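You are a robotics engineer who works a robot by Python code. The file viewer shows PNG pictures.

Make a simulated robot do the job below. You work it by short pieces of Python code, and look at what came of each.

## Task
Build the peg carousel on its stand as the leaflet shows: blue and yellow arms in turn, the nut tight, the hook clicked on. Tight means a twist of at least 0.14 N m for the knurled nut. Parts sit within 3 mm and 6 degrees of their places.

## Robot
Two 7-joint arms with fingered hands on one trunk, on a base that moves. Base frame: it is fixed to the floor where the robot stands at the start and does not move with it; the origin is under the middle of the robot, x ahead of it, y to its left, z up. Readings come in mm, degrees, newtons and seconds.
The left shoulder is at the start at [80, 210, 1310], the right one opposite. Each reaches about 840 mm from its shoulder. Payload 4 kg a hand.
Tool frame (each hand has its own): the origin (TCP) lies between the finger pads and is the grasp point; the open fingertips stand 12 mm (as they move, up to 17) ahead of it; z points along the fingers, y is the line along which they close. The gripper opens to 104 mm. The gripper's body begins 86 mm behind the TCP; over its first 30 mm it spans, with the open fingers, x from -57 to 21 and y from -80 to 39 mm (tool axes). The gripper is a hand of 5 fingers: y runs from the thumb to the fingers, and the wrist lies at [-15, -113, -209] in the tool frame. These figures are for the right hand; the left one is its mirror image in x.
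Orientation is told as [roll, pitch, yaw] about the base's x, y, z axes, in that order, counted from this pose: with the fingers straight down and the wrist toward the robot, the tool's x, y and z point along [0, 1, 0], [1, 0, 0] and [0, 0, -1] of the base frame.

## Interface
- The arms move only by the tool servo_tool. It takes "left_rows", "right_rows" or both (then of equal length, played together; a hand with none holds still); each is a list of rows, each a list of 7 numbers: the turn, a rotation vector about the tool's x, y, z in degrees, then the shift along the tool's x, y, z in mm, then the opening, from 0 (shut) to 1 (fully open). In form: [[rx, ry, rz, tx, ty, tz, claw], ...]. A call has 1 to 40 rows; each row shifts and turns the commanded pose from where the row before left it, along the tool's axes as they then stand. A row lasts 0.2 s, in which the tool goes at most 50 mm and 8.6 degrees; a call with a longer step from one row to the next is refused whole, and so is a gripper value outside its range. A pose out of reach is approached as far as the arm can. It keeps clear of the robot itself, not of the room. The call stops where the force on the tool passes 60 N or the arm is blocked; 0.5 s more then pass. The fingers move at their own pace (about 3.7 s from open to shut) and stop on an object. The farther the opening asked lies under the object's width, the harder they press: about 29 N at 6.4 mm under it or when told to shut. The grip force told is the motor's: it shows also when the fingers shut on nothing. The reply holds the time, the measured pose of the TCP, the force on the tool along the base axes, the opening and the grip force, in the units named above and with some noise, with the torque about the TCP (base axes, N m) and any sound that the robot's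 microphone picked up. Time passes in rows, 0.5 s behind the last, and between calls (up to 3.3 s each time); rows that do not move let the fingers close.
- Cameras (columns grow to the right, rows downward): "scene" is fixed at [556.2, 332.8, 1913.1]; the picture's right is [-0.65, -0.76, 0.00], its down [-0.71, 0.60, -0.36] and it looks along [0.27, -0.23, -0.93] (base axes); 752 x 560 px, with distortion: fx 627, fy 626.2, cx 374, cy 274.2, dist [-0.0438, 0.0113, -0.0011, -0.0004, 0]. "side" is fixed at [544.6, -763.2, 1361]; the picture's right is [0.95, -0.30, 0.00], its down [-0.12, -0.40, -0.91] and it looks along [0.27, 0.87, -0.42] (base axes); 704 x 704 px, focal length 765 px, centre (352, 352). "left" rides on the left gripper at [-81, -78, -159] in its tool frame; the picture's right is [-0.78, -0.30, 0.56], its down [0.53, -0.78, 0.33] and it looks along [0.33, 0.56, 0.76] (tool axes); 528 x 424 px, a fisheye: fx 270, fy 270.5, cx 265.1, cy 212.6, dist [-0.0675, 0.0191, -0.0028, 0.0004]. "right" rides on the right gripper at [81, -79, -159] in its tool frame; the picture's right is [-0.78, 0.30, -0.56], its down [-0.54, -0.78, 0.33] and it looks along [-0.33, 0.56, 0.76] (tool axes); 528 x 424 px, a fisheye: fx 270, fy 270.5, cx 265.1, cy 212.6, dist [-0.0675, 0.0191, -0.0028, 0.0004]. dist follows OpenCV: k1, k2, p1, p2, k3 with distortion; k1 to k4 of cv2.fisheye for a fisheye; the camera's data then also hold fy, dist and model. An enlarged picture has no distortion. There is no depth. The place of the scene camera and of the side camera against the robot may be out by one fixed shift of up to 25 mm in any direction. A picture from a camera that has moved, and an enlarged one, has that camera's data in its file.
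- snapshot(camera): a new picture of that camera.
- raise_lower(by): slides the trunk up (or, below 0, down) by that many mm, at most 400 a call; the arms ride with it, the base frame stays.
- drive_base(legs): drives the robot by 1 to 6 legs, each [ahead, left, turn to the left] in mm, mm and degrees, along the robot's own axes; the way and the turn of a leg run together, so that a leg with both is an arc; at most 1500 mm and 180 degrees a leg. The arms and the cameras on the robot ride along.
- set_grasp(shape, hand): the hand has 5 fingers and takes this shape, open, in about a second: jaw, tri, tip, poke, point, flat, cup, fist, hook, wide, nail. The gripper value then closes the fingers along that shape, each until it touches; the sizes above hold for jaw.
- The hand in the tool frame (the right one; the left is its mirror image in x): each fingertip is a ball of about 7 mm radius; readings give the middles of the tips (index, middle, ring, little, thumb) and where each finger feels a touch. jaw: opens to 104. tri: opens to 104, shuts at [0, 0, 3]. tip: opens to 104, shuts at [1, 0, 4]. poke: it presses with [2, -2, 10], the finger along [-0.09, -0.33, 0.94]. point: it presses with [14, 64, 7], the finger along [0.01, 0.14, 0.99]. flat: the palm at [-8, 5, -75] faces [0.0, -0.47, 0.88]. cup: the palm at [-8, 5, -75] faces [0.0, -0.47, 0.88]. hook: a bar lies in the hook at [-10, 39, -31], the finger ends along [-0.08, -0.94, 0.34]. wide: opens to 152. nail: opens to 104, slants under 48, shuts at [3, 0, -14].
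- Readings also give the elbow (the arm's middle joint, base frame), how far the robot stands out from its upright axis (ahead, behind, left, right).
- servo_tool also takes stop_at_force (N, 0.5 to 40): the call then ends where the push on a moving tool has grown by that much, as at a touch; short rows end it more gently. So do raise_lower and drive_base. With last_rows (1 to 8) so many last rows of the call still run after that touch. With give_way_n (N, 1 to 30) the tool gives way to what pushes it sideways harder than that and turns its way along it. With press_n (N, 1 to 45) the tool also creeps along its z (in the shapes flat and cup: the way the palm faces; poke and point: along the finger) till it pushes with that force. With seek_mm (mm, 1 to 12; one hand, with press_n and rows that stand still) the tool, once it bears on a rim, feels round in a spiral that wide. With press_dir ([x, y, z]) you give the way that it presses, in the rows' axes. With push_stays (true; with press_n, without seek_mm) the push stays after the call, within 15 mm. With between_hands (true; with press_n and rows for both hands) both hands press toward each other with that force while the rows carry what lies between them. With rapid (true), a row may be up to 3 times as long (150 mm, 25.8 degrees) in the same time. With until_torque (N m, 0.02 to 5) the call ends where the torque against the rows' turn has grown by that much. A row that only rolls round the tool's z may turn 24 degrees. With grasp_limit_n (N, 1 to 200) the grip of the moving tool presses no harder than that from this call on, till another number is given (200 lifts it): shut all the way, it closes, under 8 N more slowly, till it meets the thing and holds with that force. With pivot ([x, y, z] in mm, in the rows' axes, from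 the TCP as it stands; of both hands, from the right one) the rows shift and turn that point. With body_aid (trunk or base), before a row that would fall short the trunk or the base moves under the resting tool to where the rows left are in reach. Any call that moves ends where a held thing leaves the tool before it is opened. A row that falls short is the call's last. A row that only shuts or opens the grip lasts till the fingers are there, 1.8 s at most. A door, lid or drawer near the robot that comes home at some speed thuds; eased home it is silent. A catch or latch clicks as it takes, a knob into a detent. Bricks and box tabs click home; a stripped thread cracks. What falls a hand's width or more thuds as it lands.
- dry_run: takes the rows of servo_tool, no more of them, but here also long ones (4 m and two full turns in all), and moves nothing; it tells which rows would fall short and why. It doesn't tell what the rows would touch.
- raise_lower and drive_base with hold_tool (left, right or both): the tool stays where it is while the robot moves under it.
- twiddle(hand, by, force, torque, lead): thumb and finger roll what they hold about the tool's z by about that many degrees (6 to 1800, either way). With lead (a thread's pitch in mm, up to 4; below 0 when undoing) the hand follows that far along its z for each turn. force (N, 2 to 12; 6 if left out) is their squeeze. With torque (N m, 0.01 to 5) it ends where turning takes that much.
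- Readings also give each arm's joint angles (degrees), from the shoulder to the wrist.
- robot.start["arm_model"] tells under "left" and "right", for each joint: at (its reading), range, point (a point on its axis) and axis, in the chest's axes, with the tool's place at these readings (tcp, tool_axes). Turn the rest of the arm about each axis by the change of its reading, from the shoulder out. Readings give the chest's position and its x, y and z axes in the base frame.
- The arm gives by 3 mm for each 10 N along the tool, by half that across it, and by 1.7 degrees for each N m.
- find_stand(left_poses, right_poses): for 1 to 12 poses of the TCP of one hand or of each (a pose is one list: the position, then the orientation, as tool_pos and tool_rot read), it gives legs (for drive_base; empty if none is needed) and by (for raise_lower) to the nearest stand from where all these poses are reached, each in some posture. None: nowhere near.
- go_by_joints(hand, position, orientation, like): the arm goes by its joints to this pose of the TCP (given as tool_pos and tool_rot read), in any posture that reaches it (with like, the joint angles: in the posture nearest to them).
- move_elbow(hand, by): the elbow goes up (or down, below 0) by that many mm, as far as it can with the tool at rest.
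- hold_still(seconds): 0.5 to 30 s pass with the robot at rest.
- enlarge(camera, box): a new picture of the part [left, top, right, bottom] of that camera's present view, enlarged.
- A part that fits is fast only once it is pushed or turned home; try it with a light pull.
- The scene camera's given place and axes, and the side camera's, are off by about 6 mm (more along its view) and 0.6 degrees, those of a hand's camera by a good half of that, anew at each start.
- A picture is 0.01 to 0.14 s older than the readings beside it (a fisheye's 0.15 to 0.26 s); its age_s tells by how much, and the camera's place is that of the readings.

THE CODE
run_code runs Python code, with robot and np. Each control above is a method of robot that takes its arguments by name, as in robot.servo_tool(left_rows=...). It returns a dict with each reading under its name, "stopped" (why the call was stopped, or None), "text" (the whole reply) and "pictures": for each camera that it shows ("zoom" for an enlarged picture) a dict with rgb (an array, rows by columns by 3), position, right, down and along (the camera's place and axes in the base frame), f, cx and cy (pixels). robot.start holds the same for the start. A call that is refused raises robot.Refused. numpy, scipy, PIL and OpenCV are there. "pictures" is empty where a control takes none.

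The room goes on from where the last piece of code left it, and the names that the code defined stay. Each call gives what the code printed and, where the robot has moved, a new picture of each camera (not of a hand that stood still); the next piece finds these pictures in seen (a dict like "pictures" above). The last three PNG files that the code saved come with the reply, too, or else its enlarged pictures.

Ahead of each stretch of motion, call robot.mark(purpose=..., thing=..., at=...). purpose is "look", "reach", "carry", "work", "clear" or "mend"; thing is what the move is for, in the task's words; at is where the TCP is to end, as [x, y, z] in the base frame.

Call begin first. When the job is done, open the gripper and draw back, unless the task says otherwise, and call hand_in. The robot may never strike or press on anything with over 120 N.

Request:
begin()

```text
The code runs in /workdir/runs/start0.
time: 0.0
left_tool_pos: [488.9, 234.8, 1133.0]
left_tool_rot: [0.0, 0.1, 0.0]
left_contact_force: [0.0, 0.2, 0.4]
left_torque: [0.01, 0.04, -0.01]
left_grip_width: 103.5
left_finger_force: 0.0
left_shape: jaw
left_fingertips: [[-6.7, 58.7, 3.4], [11.1, 59.2, 4.5], [28.1, 60.7, -0.4], [42.7, 56.9, -18.8], [-0.2, -59.6, 1.8]]
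left_joint angles: [16.9, 40.6, -11.0, 113.2, 12.0, -115.4, 2.8]
left_elbow: [249.4, 268.8, 1068.7]
right_tool_pos: [541.1, -165.5, 1128.1]
right_tool_rot: [0.0, 0.0, 0.1]
right_contact_force: [-0.4, -0.6, 1.3]
right_torque: [-0.01, -0.04, -0.03]
right_grip_width: 103.9
right_finger_force: 0.1
right_shape: jaw
right_fingertips: [[6.3, 58.5, 3.3], [-11.0, 59.3, 3.0], [-28.1, 58.7, -0.9], [-43.1, 57.4, -18.3], [0.5, -59.1, 2.4]]
right_joint angles: [12.4, 46.3, -22.2, 102.0, 11.1, -107.9, 15.8]
right_elbow: [278.8, -259.3, 1090.0]
trunk travel left (down, up): [-685.0, 155.0]
robot x, y, heading: [-0.3, -2.4, -0.0]
stands out: [617.0, 270.0, 319.0, 319.0]
chest position: [4.0, -0.1, 1309.3]
chest axes: [[1.0, 0.0, -0.0028], [0.0, 1.0, -0.0001], [0.0028, 0.0001, 1.0]]
at 0 s; pictures: scene, right, left, side
```

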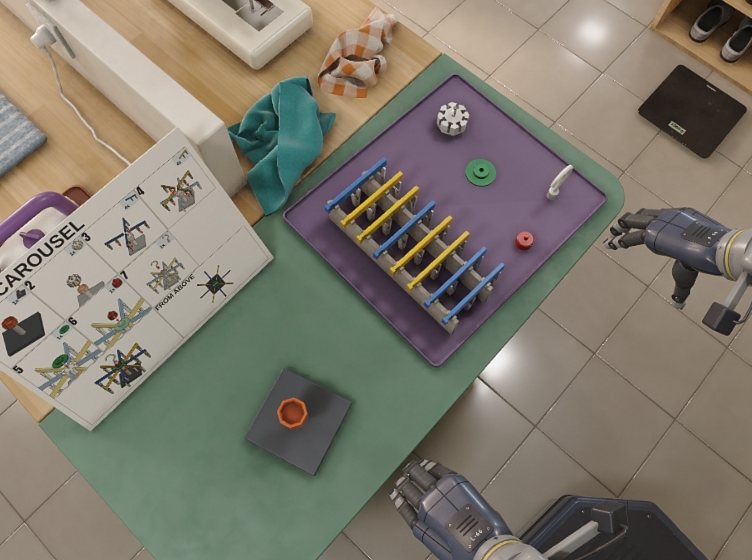

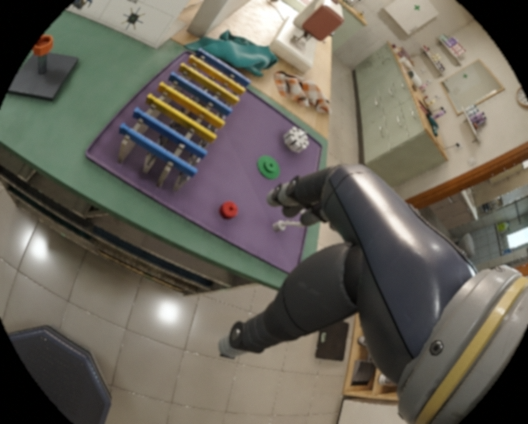

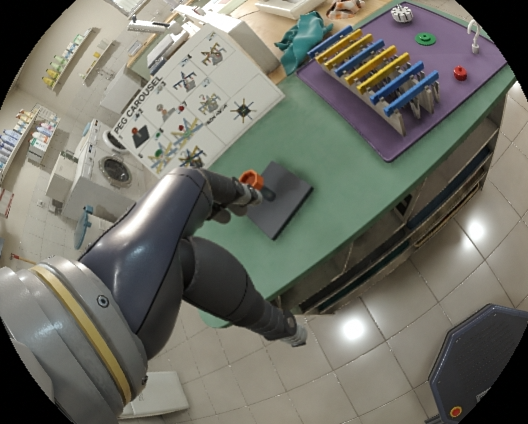

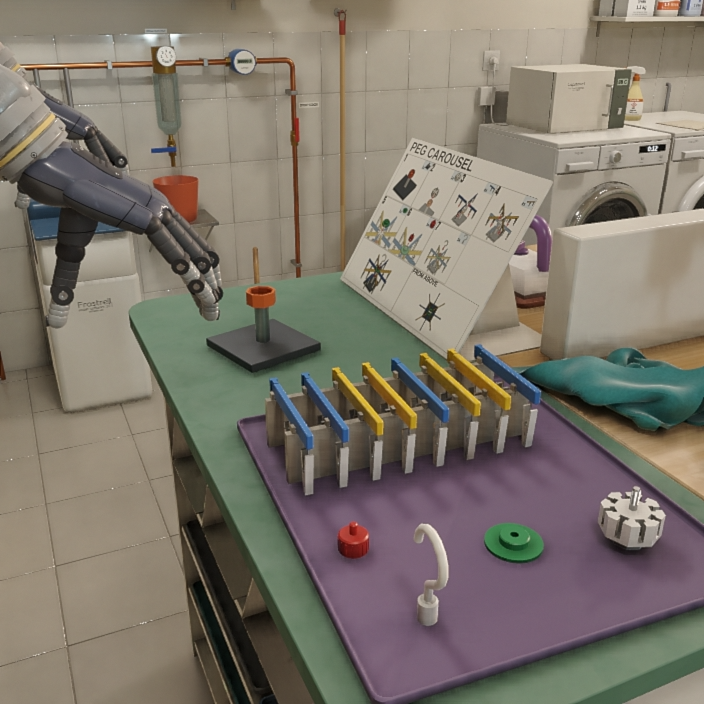

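```python
from PIL import Image
import cv2, os
print(os.getcwd())
print(robot.start.keys())
for k,v in robot.start['pictures'].items():
    print(k,{a:b for a,b in v.items() if a!='rgb'})
print(robot.start['arm_model'])
def sv(a,name): Image.fromarray(np.asarray(a).astype(np.uint8)).save(name)
def enl(cam,box,name=None):
    r=robot.enlarge(camera=cam,box=box); p=r['pictures']['zoom']
    if name: sv(p['rgb'],name)
    return p
p=enl('scene',[0,120,290,440],'a.png'); print(p['rgb'].shape,{a:b for a,b in p.items() if a!='rgb'})
p=enl('side',[335,130,560,365],'b.png')
p=enl('left',[100,10,290,190],'c.png')
```

```text
/workdir/runs/start0
dict_keys(['stopped', 'text', 'time', 'left_tool_pos', 'left_tool_rot', 'left_contact_force', 'left_torque', 'left_grip_width', 'left_finger_force', 'left_shape', 'left_fingertips', 'left_joint angles', 'left_elbow', 'right_tool_pos', 'right_tool_rot', 'right_contact_force', 'right_torque', 'right_grip_width', 'right_finger_force', 'right_shape', 'right_fingertips', 'right_joint angles', 'right_elbow', 'trunk travel left (down, up)', 'robot x, y, heading', 'stands out', 'chest position', 'chest axes', 'pictures', 'arm_model'])
scene {'position': array([ 556.2,  332.8, 1913.1]), 'right': array([-0.6475, -0.7621,  0.    ]), 'down': array([-0.7117,  0.6047, -0.3575]), 'along': array([ 0.2725, -0.2315, -0.9339]), 'f': 627.0, 'cx': 374.0, 'cy': 274.2, 'fy': 626.2, 'dist': array([-0.0438,  0.0113, -0.0011, -0.0004,  0.    ]), 'model': 'radial', 'age_s': 0.1}
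right {'position': array([ 461.8,  -85.8, 1288.3]), 'right': array([ 0.2969, -0.7757,  0.5569]), 'down': array([-0.7771, -0.5352, -0.3313]), 'along': array([ 0.5551, -0.3344, -0.7617]), 'f': 270.0, 'cx': 265.1, 'cy': 212.6, 'fy': 270.5, 'dist': array([-0.0675,  0.0191, -0.0028,  0.0004]), 'model': 'fisheye', 'age_s': 0.18}
left {'position': array([ 410.3,  153.3, 1292.4]), 'right': array([-0.295 , -0.7765, -0.5568]), 'down': array([-0.7778,  0.5337, -0.332 ]), 'along': array([ 0.555 ,  0.3351, -0.7615]), 'f': 270.0, 'cx': 265.1, 'cy': 212.6, 'fy': 270.5, 'dist': array([-0.0675,  0.0191, -0.0028,  0.0004]), 'model': 'fisheye', 'age_s': 0.185}
side {'position': array([ 544.6, -763.2, 1361. ]), 'right': array([ 0.9544, -0.2987,  0.    ]), 'down': array([-0.1243, -0.3973, -0.9092]), 'along': array([ 0.2716,  0.8677, -0.4163]), 'f': 765.2, 'cx': 352.0, 'cy': 352.0, 'age_s': 0.076}
{'left': {'at': [16.9, 40.64, -11.02, 113.15, 11.99, -115.39, 2.77], 'range': [[-107.0, 107.0], [-66.0, 124.0], [-147.0, 147.0], [2.0, 147.0], [-164.0, 164.0], [-115.0, 115.0], [-172.0, 172.0]], 'point': [[76.2, 209.8, 70.3], [76.4, 209.8, 0.3], [132.7, 226.9, -67.8], [248.7, 266.0, -239.6], [275.2, 258.0, -145.5], [368.8, 249.1, 35.5], [411.1, 249.1, -20.2]], 'axis': [[-0.0028, -0.0001, 1.0], [0.2906, -0.9568, 0.0007], [-0.6253, -0.1894, 0.757], [0.1469, -0.9813, -0.1242], [-0.4588, 0.0437, -0.8875], [-0.0384, -0.9988, -0.0293], [-0.6053, -0.0001, 0.796]], 'slides': [False, False, False, False, False, False, False], 'tcp': [483.1, 234.1, -173.2], 'tool_axes': [[0.0, 1.0, 0.0001], [1.0, 0.0, 0.0043], [0.0043, 0.0001, -1.0]]}, 'right': {'at': [12.36, 46.25, -22.16, 101.97, 11.11, -107.93, 15.75], 'range': [[-107.0, 107.0], [-66.0, 124.0], [-147.0, 147.0], [2.0, 147.0], [-164.0, 164.0], [-115.0, 115.0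], [-172.0, 172.0]], 'point': [[76.2, -210.2, 70.3], [76.4, -210.2, 0.3], [140.1, -224.1, -61.8], [274.6, -261.2, -220.0], [309.9, -234.3, -132.5], [420.5, -181.6, 30.5], [462.9, -181.6, -25.2]], 'axis': [[0.0028, 0.0001, -1.0], [-0.214, -0.9768, -0.0007], [0.7076, -0.1545, -0.6895], [0.0558, -0.9605, 0.2725], [0.5424, 0.2583, 0.7994], [0.2163, -0.9624, 0.1642], [0.6054, 0.0002, -0.7959]], 'slides': [False, False, False, False, False, False, False], 'tcp': [534.9, -166.6, -178.2], 'tool_axes': [[-0.0002, 1.0, 0.0001], [1.0, 0.0002, 0.0045], [0.0045, 0.0001, -1.0]]}}
(561, 752, 3) {'position': array([ 556.2,  332.8, 1913.1]), 'right': array([-0.6475, -0.7621,  0.    ]), 'down': array([-0.7117,  0.6047, -0.3575]), 'along': array([ 0.2725, -0.2315, -0.9339]), 'f': 1079.3, 'cx': 681.2, 'cy': 269.4, 'age_s': 0.1}
at 0 s; pictures: a.png, b.png, c.png
```

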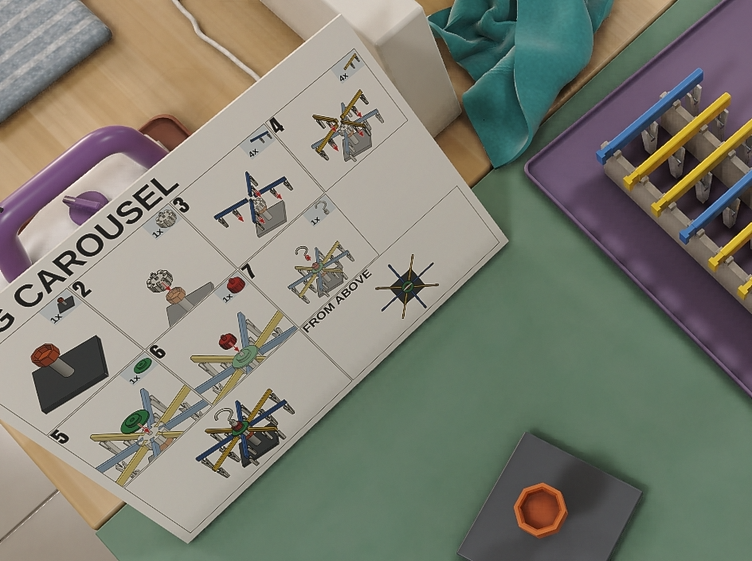

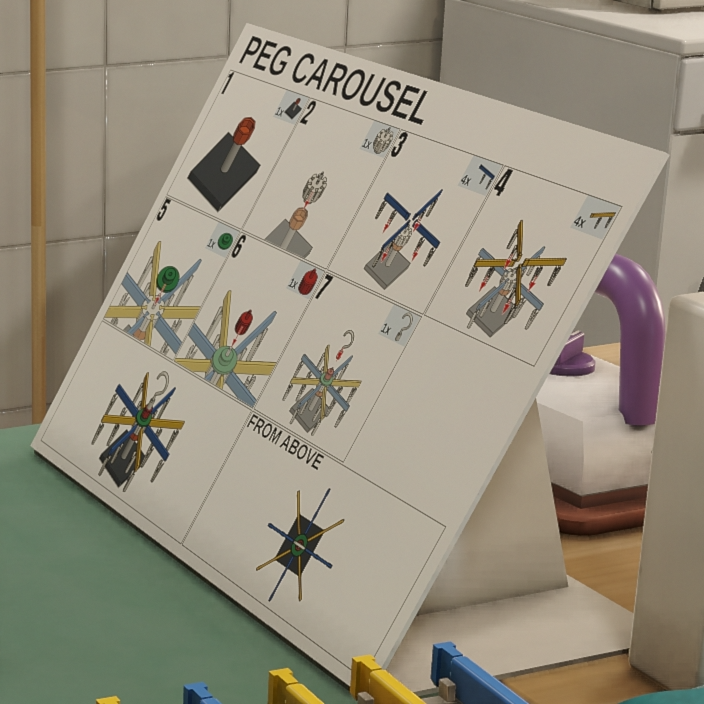

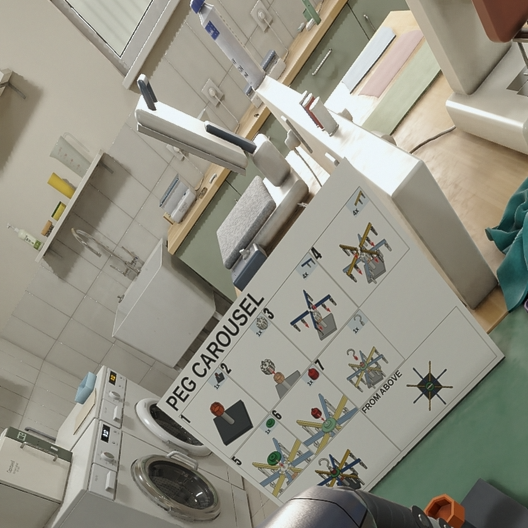

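```python
from scipy.spatial.transform import Rotation as Rot
from scipy.optimize import least_squares
def camR(p): 
    R=np.array([p['right'],p['down'],p['along']],float)
    U,_,Vt=np.linalg.svd(R); return U@Vt
def proj(p,X):
    X=np.atleast_2d(np.asarray(X,float)); c=(X-p['position'])@camR(p).T
    x=c[:,0]/c[:,2]; y=c[:,1]/c[:,2]; fy=p.get('fy',p['f'])
    m=p.get('model')
    if m=='fisheye':
        r=np.hypot(c[:,0],c[:,1]); th=np.arctan2(r,c[:,2]); k=p['dist']
        td=th*(1+k[0]*th**2+k[1]*th**4+k[2]*th**6+k[3]*th**8)
        x=c[:,0]/np.maximum(r,1e-9)*td; y=c[:,1]/np.maximum(r,1e-9)*td
    elif m is not None and 'dist' in p:
        k1,k2,p1,p2,k3=p['dist']; r2=x*x+y*y; s=1+k1*r2+k2*r2**2+k3*r2**3
        x,y=x*s+2*p1*x*y+p2*(r2+2*x*x), y*s+p1*(r2+2*y*y)+2*p2*x*y
    return np.c_[p['f']*x+p['cx'],fy*y+p['cy']]
def ray(p,uv):
    uv=np.atleast_2d(np.asarray(uv,float)); K=np.array([[p['f'],0,p['cx']],[0,p.get('fy',p['f']),p['cy']],[0,0,1.]])
    m=p.get('model')
    if m=='fisheye': n=cv2.fisheye.undistortPoints(uv[:,None,:],K,np.array(p['dist'],float))[:,0]
    elif m is not None and 'dist' in p: n=cv2.undistortPoints(uv[:,None,:],K,np.array(p['dist'],float))[:,0]
    else: n=(uv-[p['cx'],p['cy']])/p['f']
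    d=np.c_[n,np.ones(len(n))]@camR(p)
    return d/np.linalg.norm(d,axis=1)[:,None]
def onz(p,uv,z):
    d=ray(p,uv); t=(z-p['position'][2])/d[:,2]; return np.squeeze(p['position']+d*t[:,None])
def tri(*obs):
    A=np.zeros((3,3));b=np.zeros(3);L=[]
    for p,uv in obs:
        d=ray(p,uv)[0]; M=np.eye(3)-np.outer(d,d); A+=M;b+=M@p['position'];L.append((M,p['position']))
    X=np.linalg.solve(A,b)
    return X,[round(float(np.linalg.norm(M@(X-o))),1) for M,o in L]
np.set_printoptions(precision=2,suppress=True,linewidth=160)
S0=robot.start['pictures']
sc,sd,lf,rt=S0['scene'],S0['side'],S0['left'],S0['right']
A=tri((sc,(177,127)),(sd,(551,181)));B=tri((sc,(273,257)),(sd,(450,366)));C=tri((sc,(91,430)),(sd,(341,279)))
print(A,B,C)
A,B,C=A[0],B[0],C[0]
def mosaic(cam,O,U,V,W,H,tiles):
    uu,vv=np.meshgrid((np.arange(W)+.5)/W,(np.arange(H)+.5)/H)
    X=O+uu.reshape(-1,1)*U+vv.reshape(-1,1)*V
    out=np.zeros((H,W,3),np.uint8)
    for b in tiles:
        p=enl(cam,b); q=proj(p,X).reshape(H,W,2).astype(np.float32)
        h,w=p['rgb'].shape[:2]
        im=cv2.remap(p['rgb'],q[...,0],q[...,1],cv2.INTER_CUBIC)
        m=(q[...,0]>2)&(q[...,0]<w-3)&(q[...,1]>2)&(q[...,1]<h-3)
        out[m]=im[m]
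    return out
tiles=[[x,y,x+120,y+90] for x in (0,80,160) for y in (120,195,270,345)]
M=mosaic('scene',A+(C-B),B-C,B-A,2000,1400,tiles)
sv(M[100:1000,:1050],'a.png'); sv(M[100:1000,950:],'b.png'); sv(M[900:,:],'c.png')
```

```text
(array([1152.22,  209.66, 1125.93]), [1.6, 1.6]) (array([1003.41,  191.21,  859.76]), [4.4, 4.4]) (array([952.54, 607.98, 864.75]), [1.5, 1.5])
at 0 s; pictures: a.png, b.png, c.png
```

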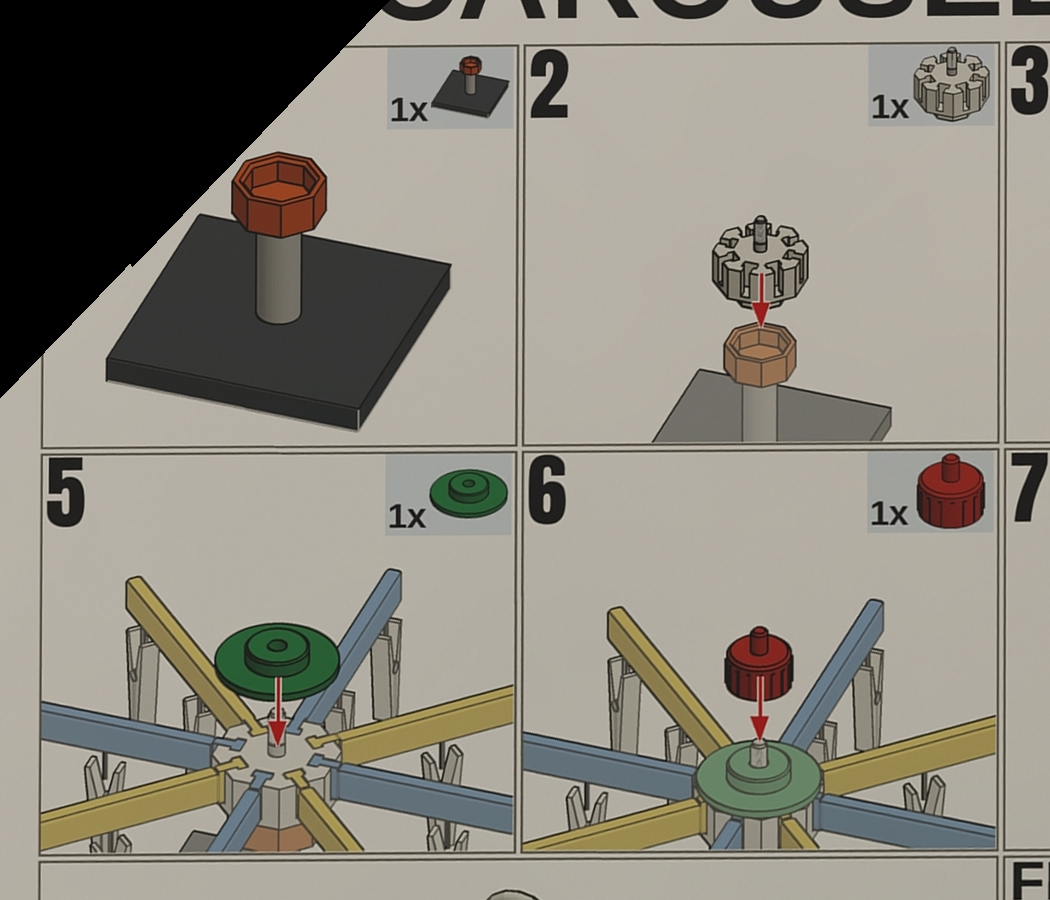

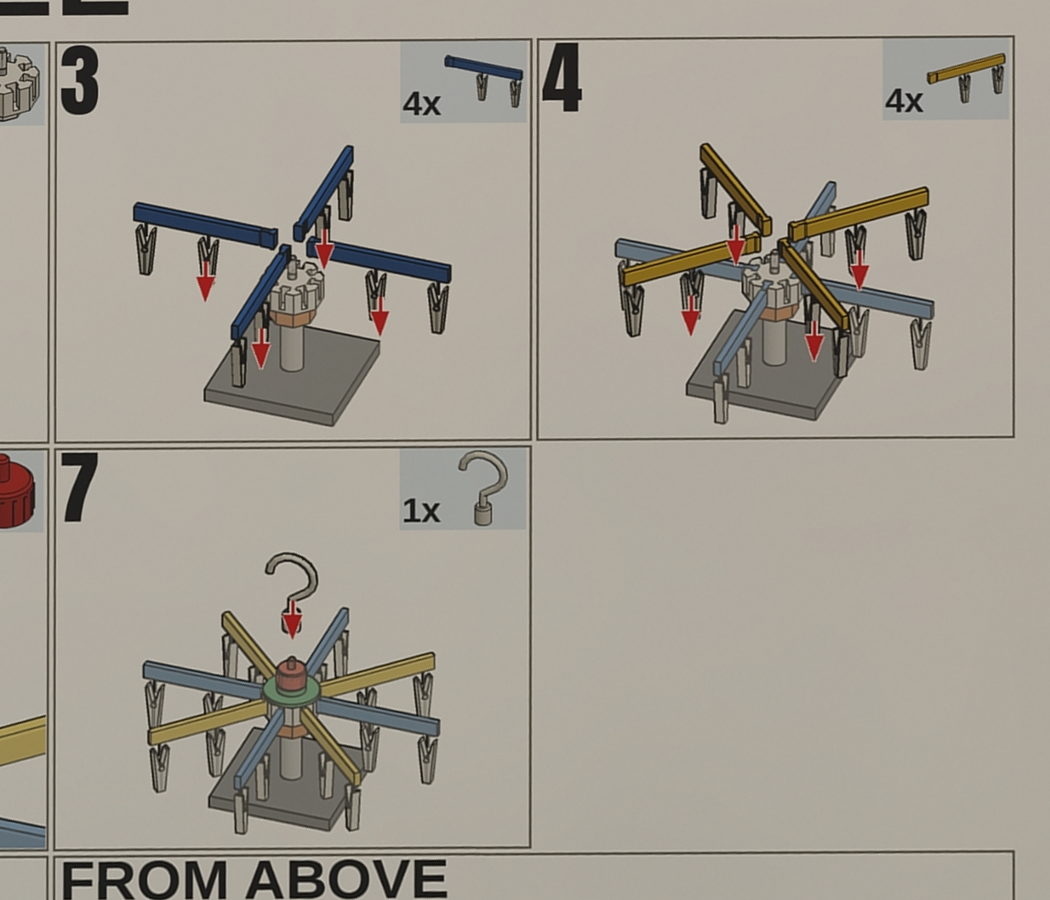

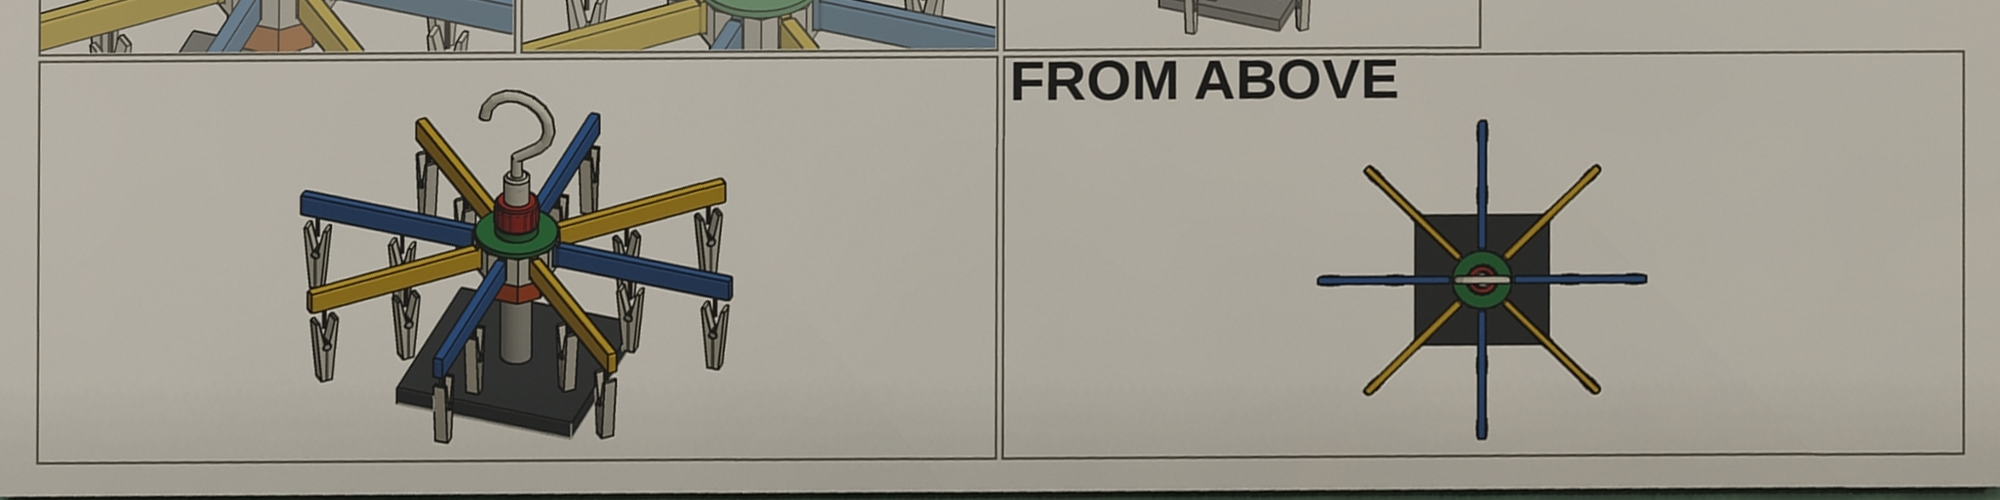

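```python
def cbox(cam,c,w):
    W,H={'scene':(752,560),'side':(704,704),'left':(528,424),'right':(528,424)}[cam]
    h=w*H/W
    return [int(round(c[0]-w/2)),int(round(c[1]-h/2)),int(round(c[0]+w/2)),int(round(c[1]+h/2))]
def hcat(*ims):
    H=max(i.shape[0] for i in ims)
    return np.hstack([np.pad(i,((0,H-i.shape[0]),(0,0),(0,0))) for i in ims])
Z={}
Z['hub_sc']=enl('scene',cbox('scene',(453,119),80)); Z['hub_sd']=enl('side',cbox('side',(632,520),100))
Z['st_sc']=enl('scene',cbox('scene',(298,420),160)); Z['st_sd']=enl('side',cbox('side',(263,328),125))
Z['rk_sc']=enl('scene',cbox('scene',(415,245),260)); Z['rk_sd']=enl('side',cbox('side',(403,420),300))
for n,k in zip('abc',['hub','st','rk']):
    sv(hcat(Z[k+'_sc']['rgb'],Z[k+'_sd']['rgb']),n+'.png'); print(Z[k+'_sc']['rgb'].shape)
```

```text
(561, 752, 3)
(561, 752, 3)
(561, 752, 3)
at 0 s; pictures: a.png, b.png, c.png
```

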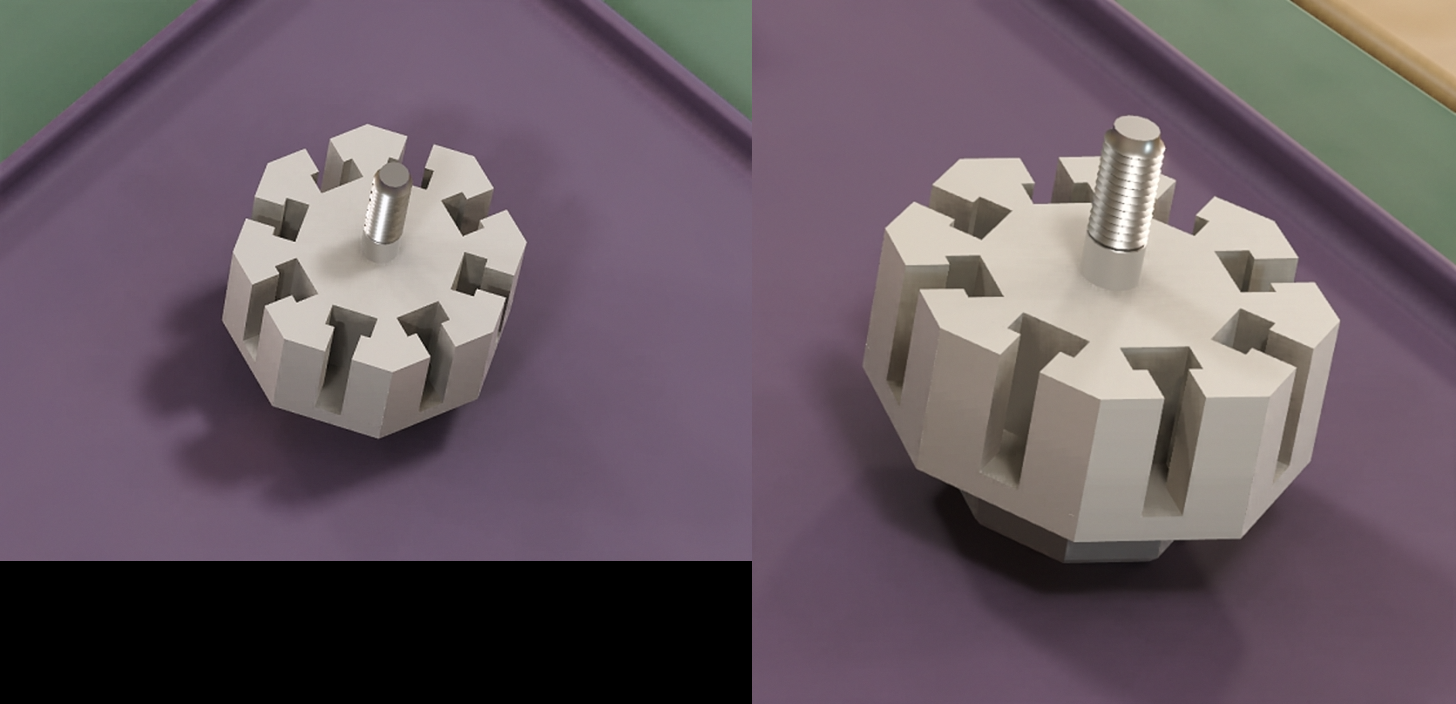

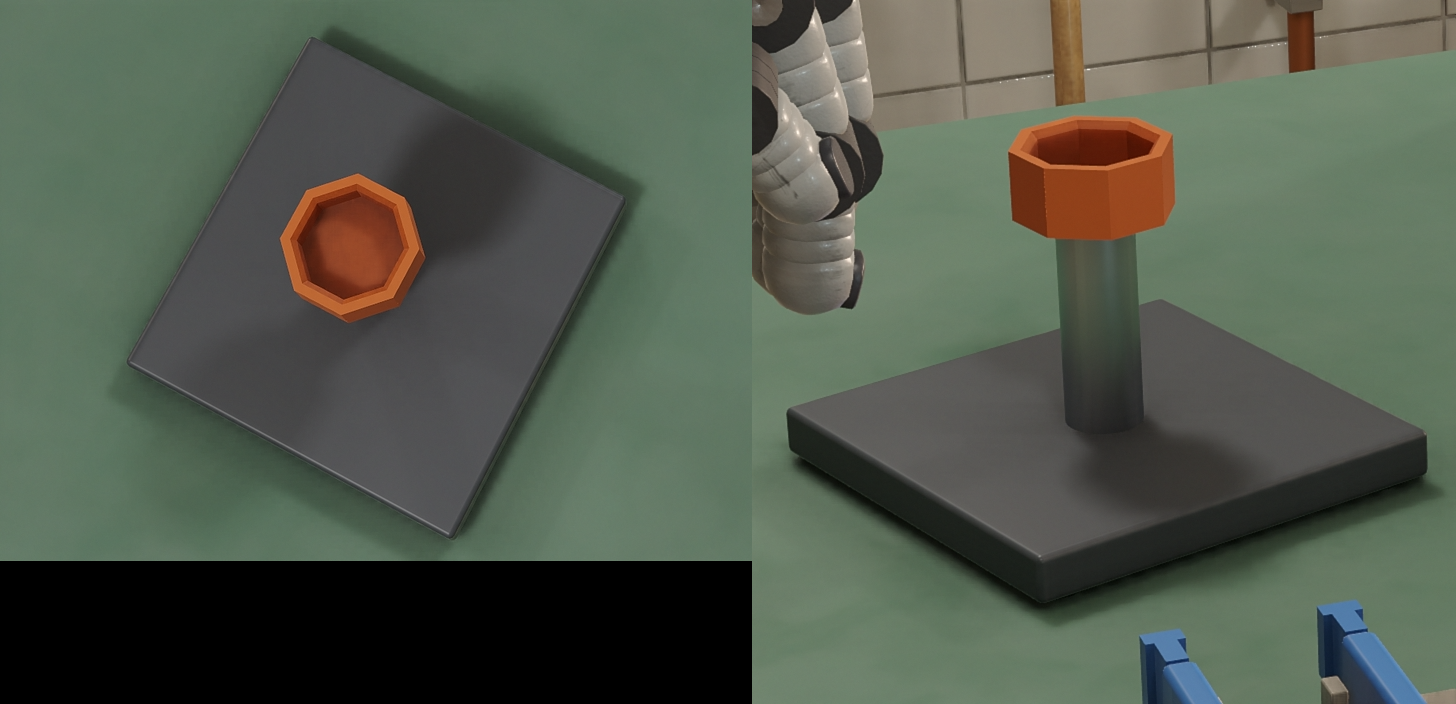

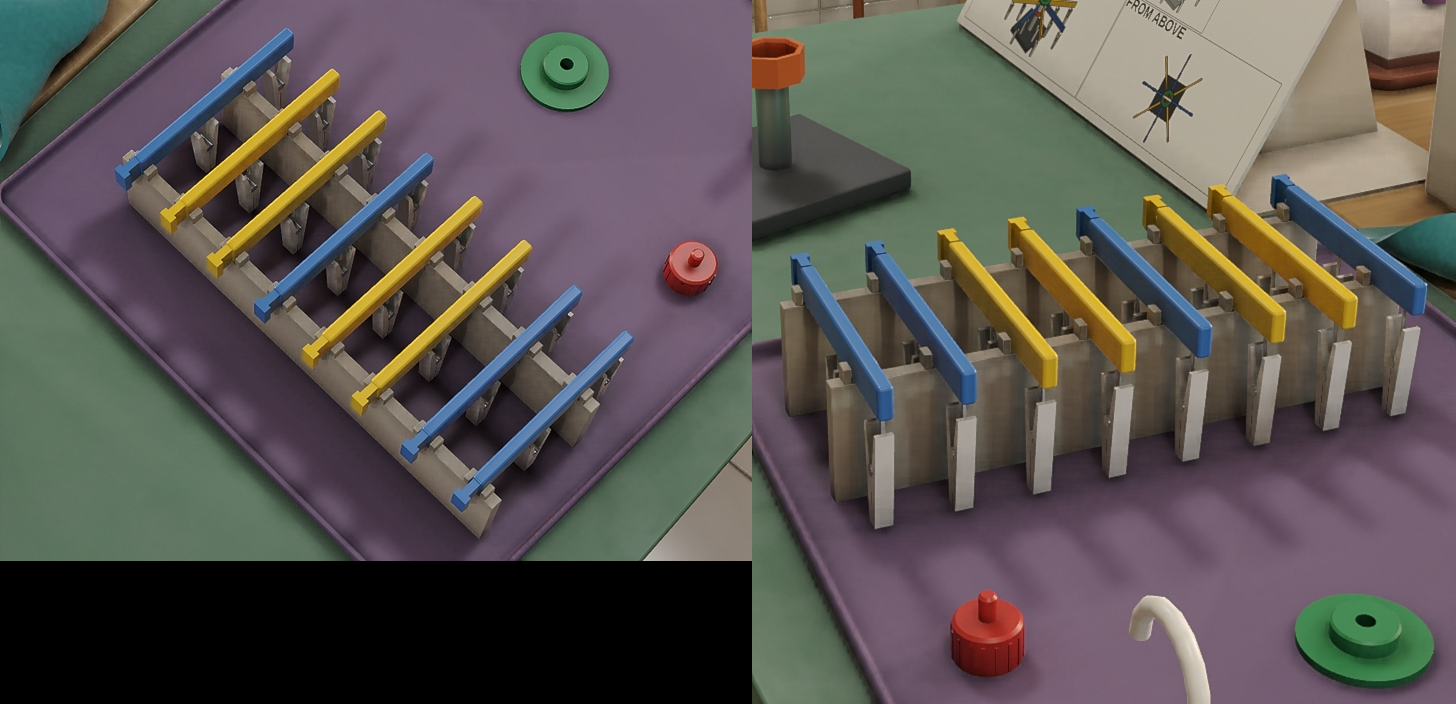

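```python
Z['a0_sc']=enl('scene',cbox('scene',(462,292),110)); Z['a0_sd']=enl('side',cbox('side',(305,425),115))
Z['nut_sc']=enl('scene',cbox('scene',(535,205),125)); Z['nut_sd']=enl('side',cbox('side',(393,570),130))
Z['cap_sc']=enl('scene',cbox('scene',(481,172),80)); Z['cap_sd']=enl('side',cbox('side',(514,542),100))
for n,k in zip('abc',['a0','nut','cap']):
    sv(hcat(Z[k+'_sc']['rgb'],Z[k+'_sd']['rgb']),n+'.png')
for k in Z: print(k,Z[k]['f'],Z[k]['cx'],Z[k]['cy'],Z[k]['along'])
```

```text
hub_sc 5791.9 -356.9 1720.3 [ 0.27 -0.23 -0.93]
hub_sd 5387.1 -1619.2 -830.7 [ 0.27  0.87 -0.42]
st_sc 2888.0 728.6 -396.4 [ 0.27 -0.23 -0.93]
st_sd 4275.5 849.3 486.1 [ 0.27  0.87 -0.42]
rk_sc 1802.0 257.1 364.5 [ 0.27 -0.23 -0.93]
rk_sd 1795.7 232.3 192.4 [ 0.27  0.87 -0.42]
a0_sc 4269.4 -225.1 158.1 [ 0.27 -0.23 -0.93]
a0_sd 4725.5 642.2 -98.8 [ 0.27  0.87 -0.42]
nut_sc 3699.2 -578.9 691.2 [ 0.27 -0.23 -0.93]
nut_sd 4143.9 130.0 -828.6 [ 0.27  0.87 -0.42]
cap_sc 5816.0 -619.7 1232.0 [ 0.27 -0.23 -0.93]
cap_sd 5387.1 -788.5 -985.6 [ 0.27  0.87 -0.42]
at 0 s; pictures: a.png, b.png, c.png
```

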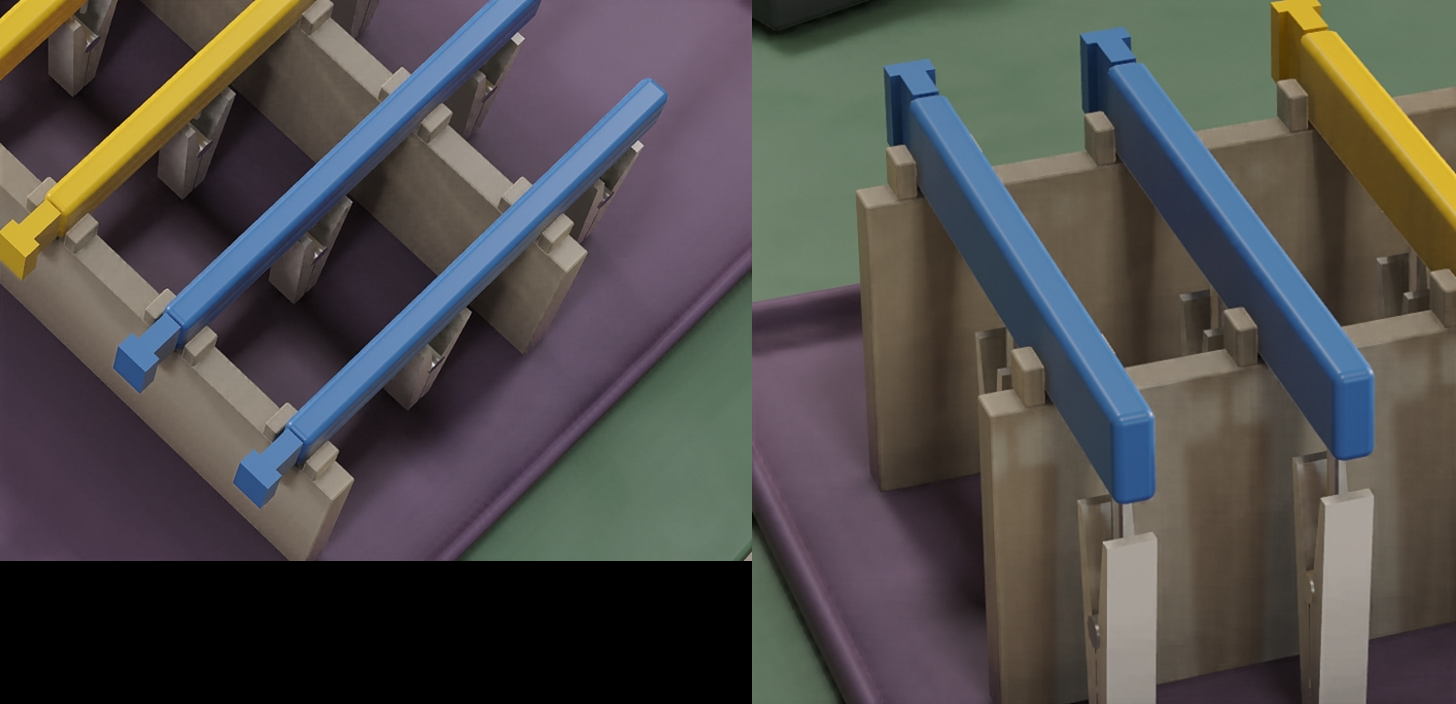

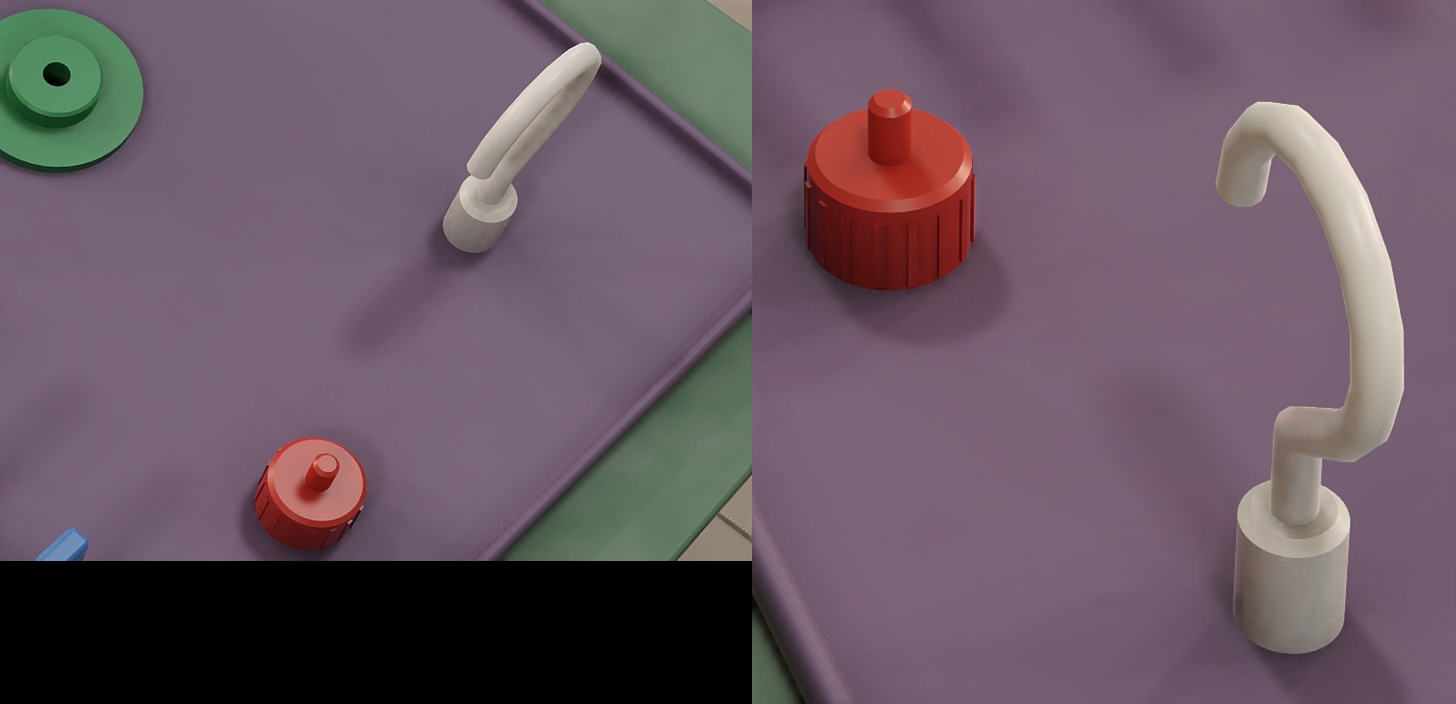

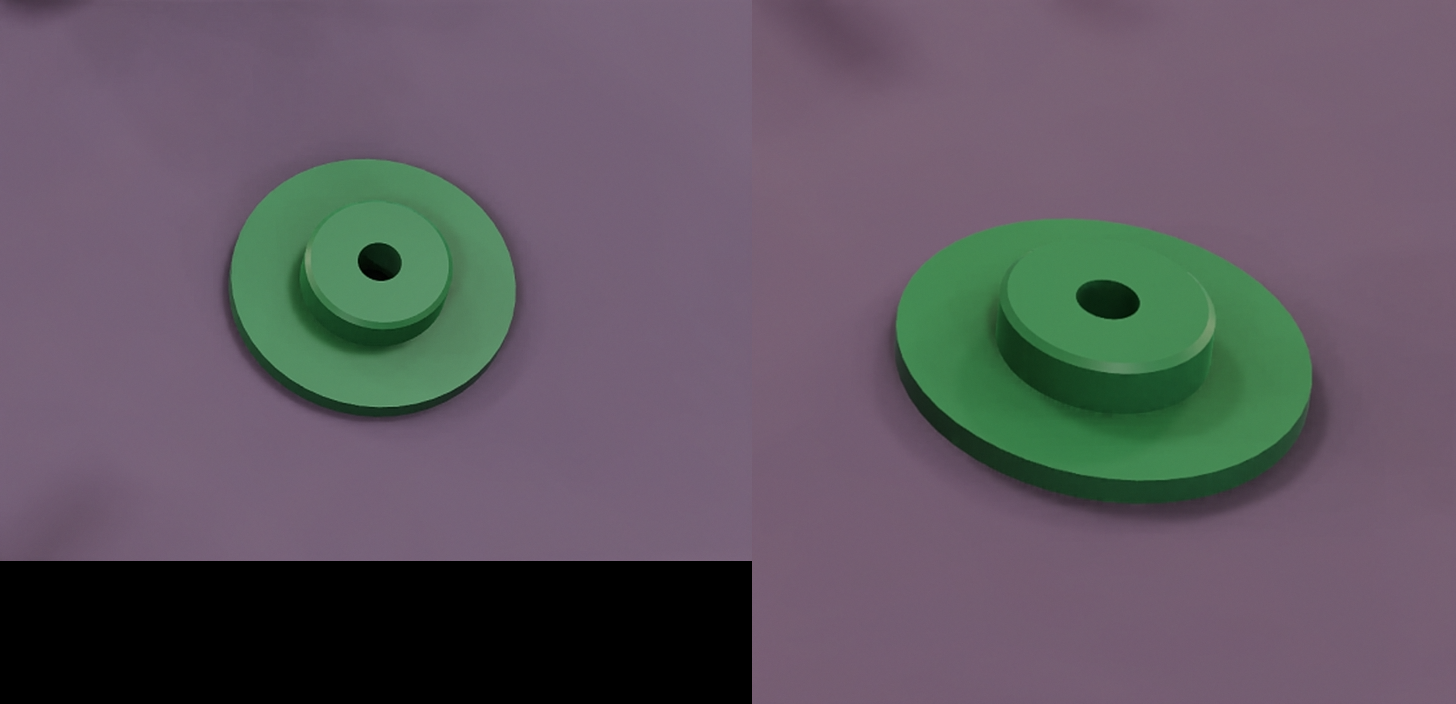

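```python
Z['hub_r']=enl('right',cbox('right',(282,152),80)); Z['hub_l']=enl('left',cbox('left',(415,33),80))
Z['st_r']=enl('right',cbox('right',(48,68),90)); Z['st_l']=enl('left',cbox('left',(275,200),110))
Z['rk_r']=enl('right',cbox('right',(182,120),160)); Z['rk_l']=enl('left',cbox('left',(372,80),150))
for n,k in zip('abc',['hub','st','rk']):
    sv(cv2.resize(hcat(Z[k+'_r']['rgb'],Z[k+'_l']['rgb']),None,fx=1.5,fy=1.5,interpolation=cv2.INTER_CUBIC),n+'.png'); print(Z[k+'_r']['rgb'].shape)
for k in Z: 
    if k[-2]=='_': print(k,{a:b for a,b in Z[k].items() if a!='rgb'})
```

```text
(528, 528, 3)
(528, 528, 3)
(528, 528, 3)
hub_r {'position': array([ 461.8,  -85.8, 1288.3]), 'right': array([ 0.3 , -0.78,  0.56]), 'down': array([-0.78, -0.54, -0.33]), 'along': array([ 0.56, -0.33, -0.76]), 'f': 1673.3, 'cx': 150.2, 'cy': 658.9, 'age_s': 0.18}
hub_l {'position': array([ 410.3,  153.3, 1292.4]), 'right': array([-0.29, -0.78, -0.56]), 'down': array([-0.78,  0.53, -0.33]), 'along': array([ 0.56,  0.34, -0.76]), 'f': 607.6, 'cx': -306.7, 'cy': 933.4, 'age_s': 0.185}
st_r {'position': array([ 461.8,  -85.8, 1288.3]), 'right': array([ 0.3 , -0.78,  0.56]), 'down': array([-0.78, -0.54, -0.33]), 'along': array([ 0.56, -0.33, -0.76]), 'f': 326.5, 'cx': 700.0, 'cy': 700.0, 'age_s': 0.18}
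st_l {'position': array([ 410.3,  153.3, 1292.4]), 'right': array([-0.29, -0.78, -0.56]), 'down': array([-0.78,  0.53, -0.33]), 'along': array([ 0.56,  0.34, -0.76]), 'f': 1248.9, 'cx': 214.7, 'cy': 325.4, 'age_s': 0.185}
rk_r {'position': array([ 461.8,  -85.8, 1288.3]), 'right': array([ 0.3 , -0.78,  0.56]), 'down': array([-0.78, -0.54, -0.33]), 'along': array([ 0.56, -0.33, -0.76]), 'f': 622.2, 'cx': 535.1, 'cy': 553.4, 'age_s': 0.18}
rk_l {'position': array([ 410.3,  153.3, 1292.4]), 'right': array([-0.29, -0.78, -0.56]), 'down': array([-0.78,  0.53, -0.33]), 'along': array([ 0.56,  0.34, -0.76]), 'f': 509.6, 'cx': -62.7, 'cy': 646.6, 'age_s': 0.185}
at 0 s; pictures: a.png, b.png, c.png
```

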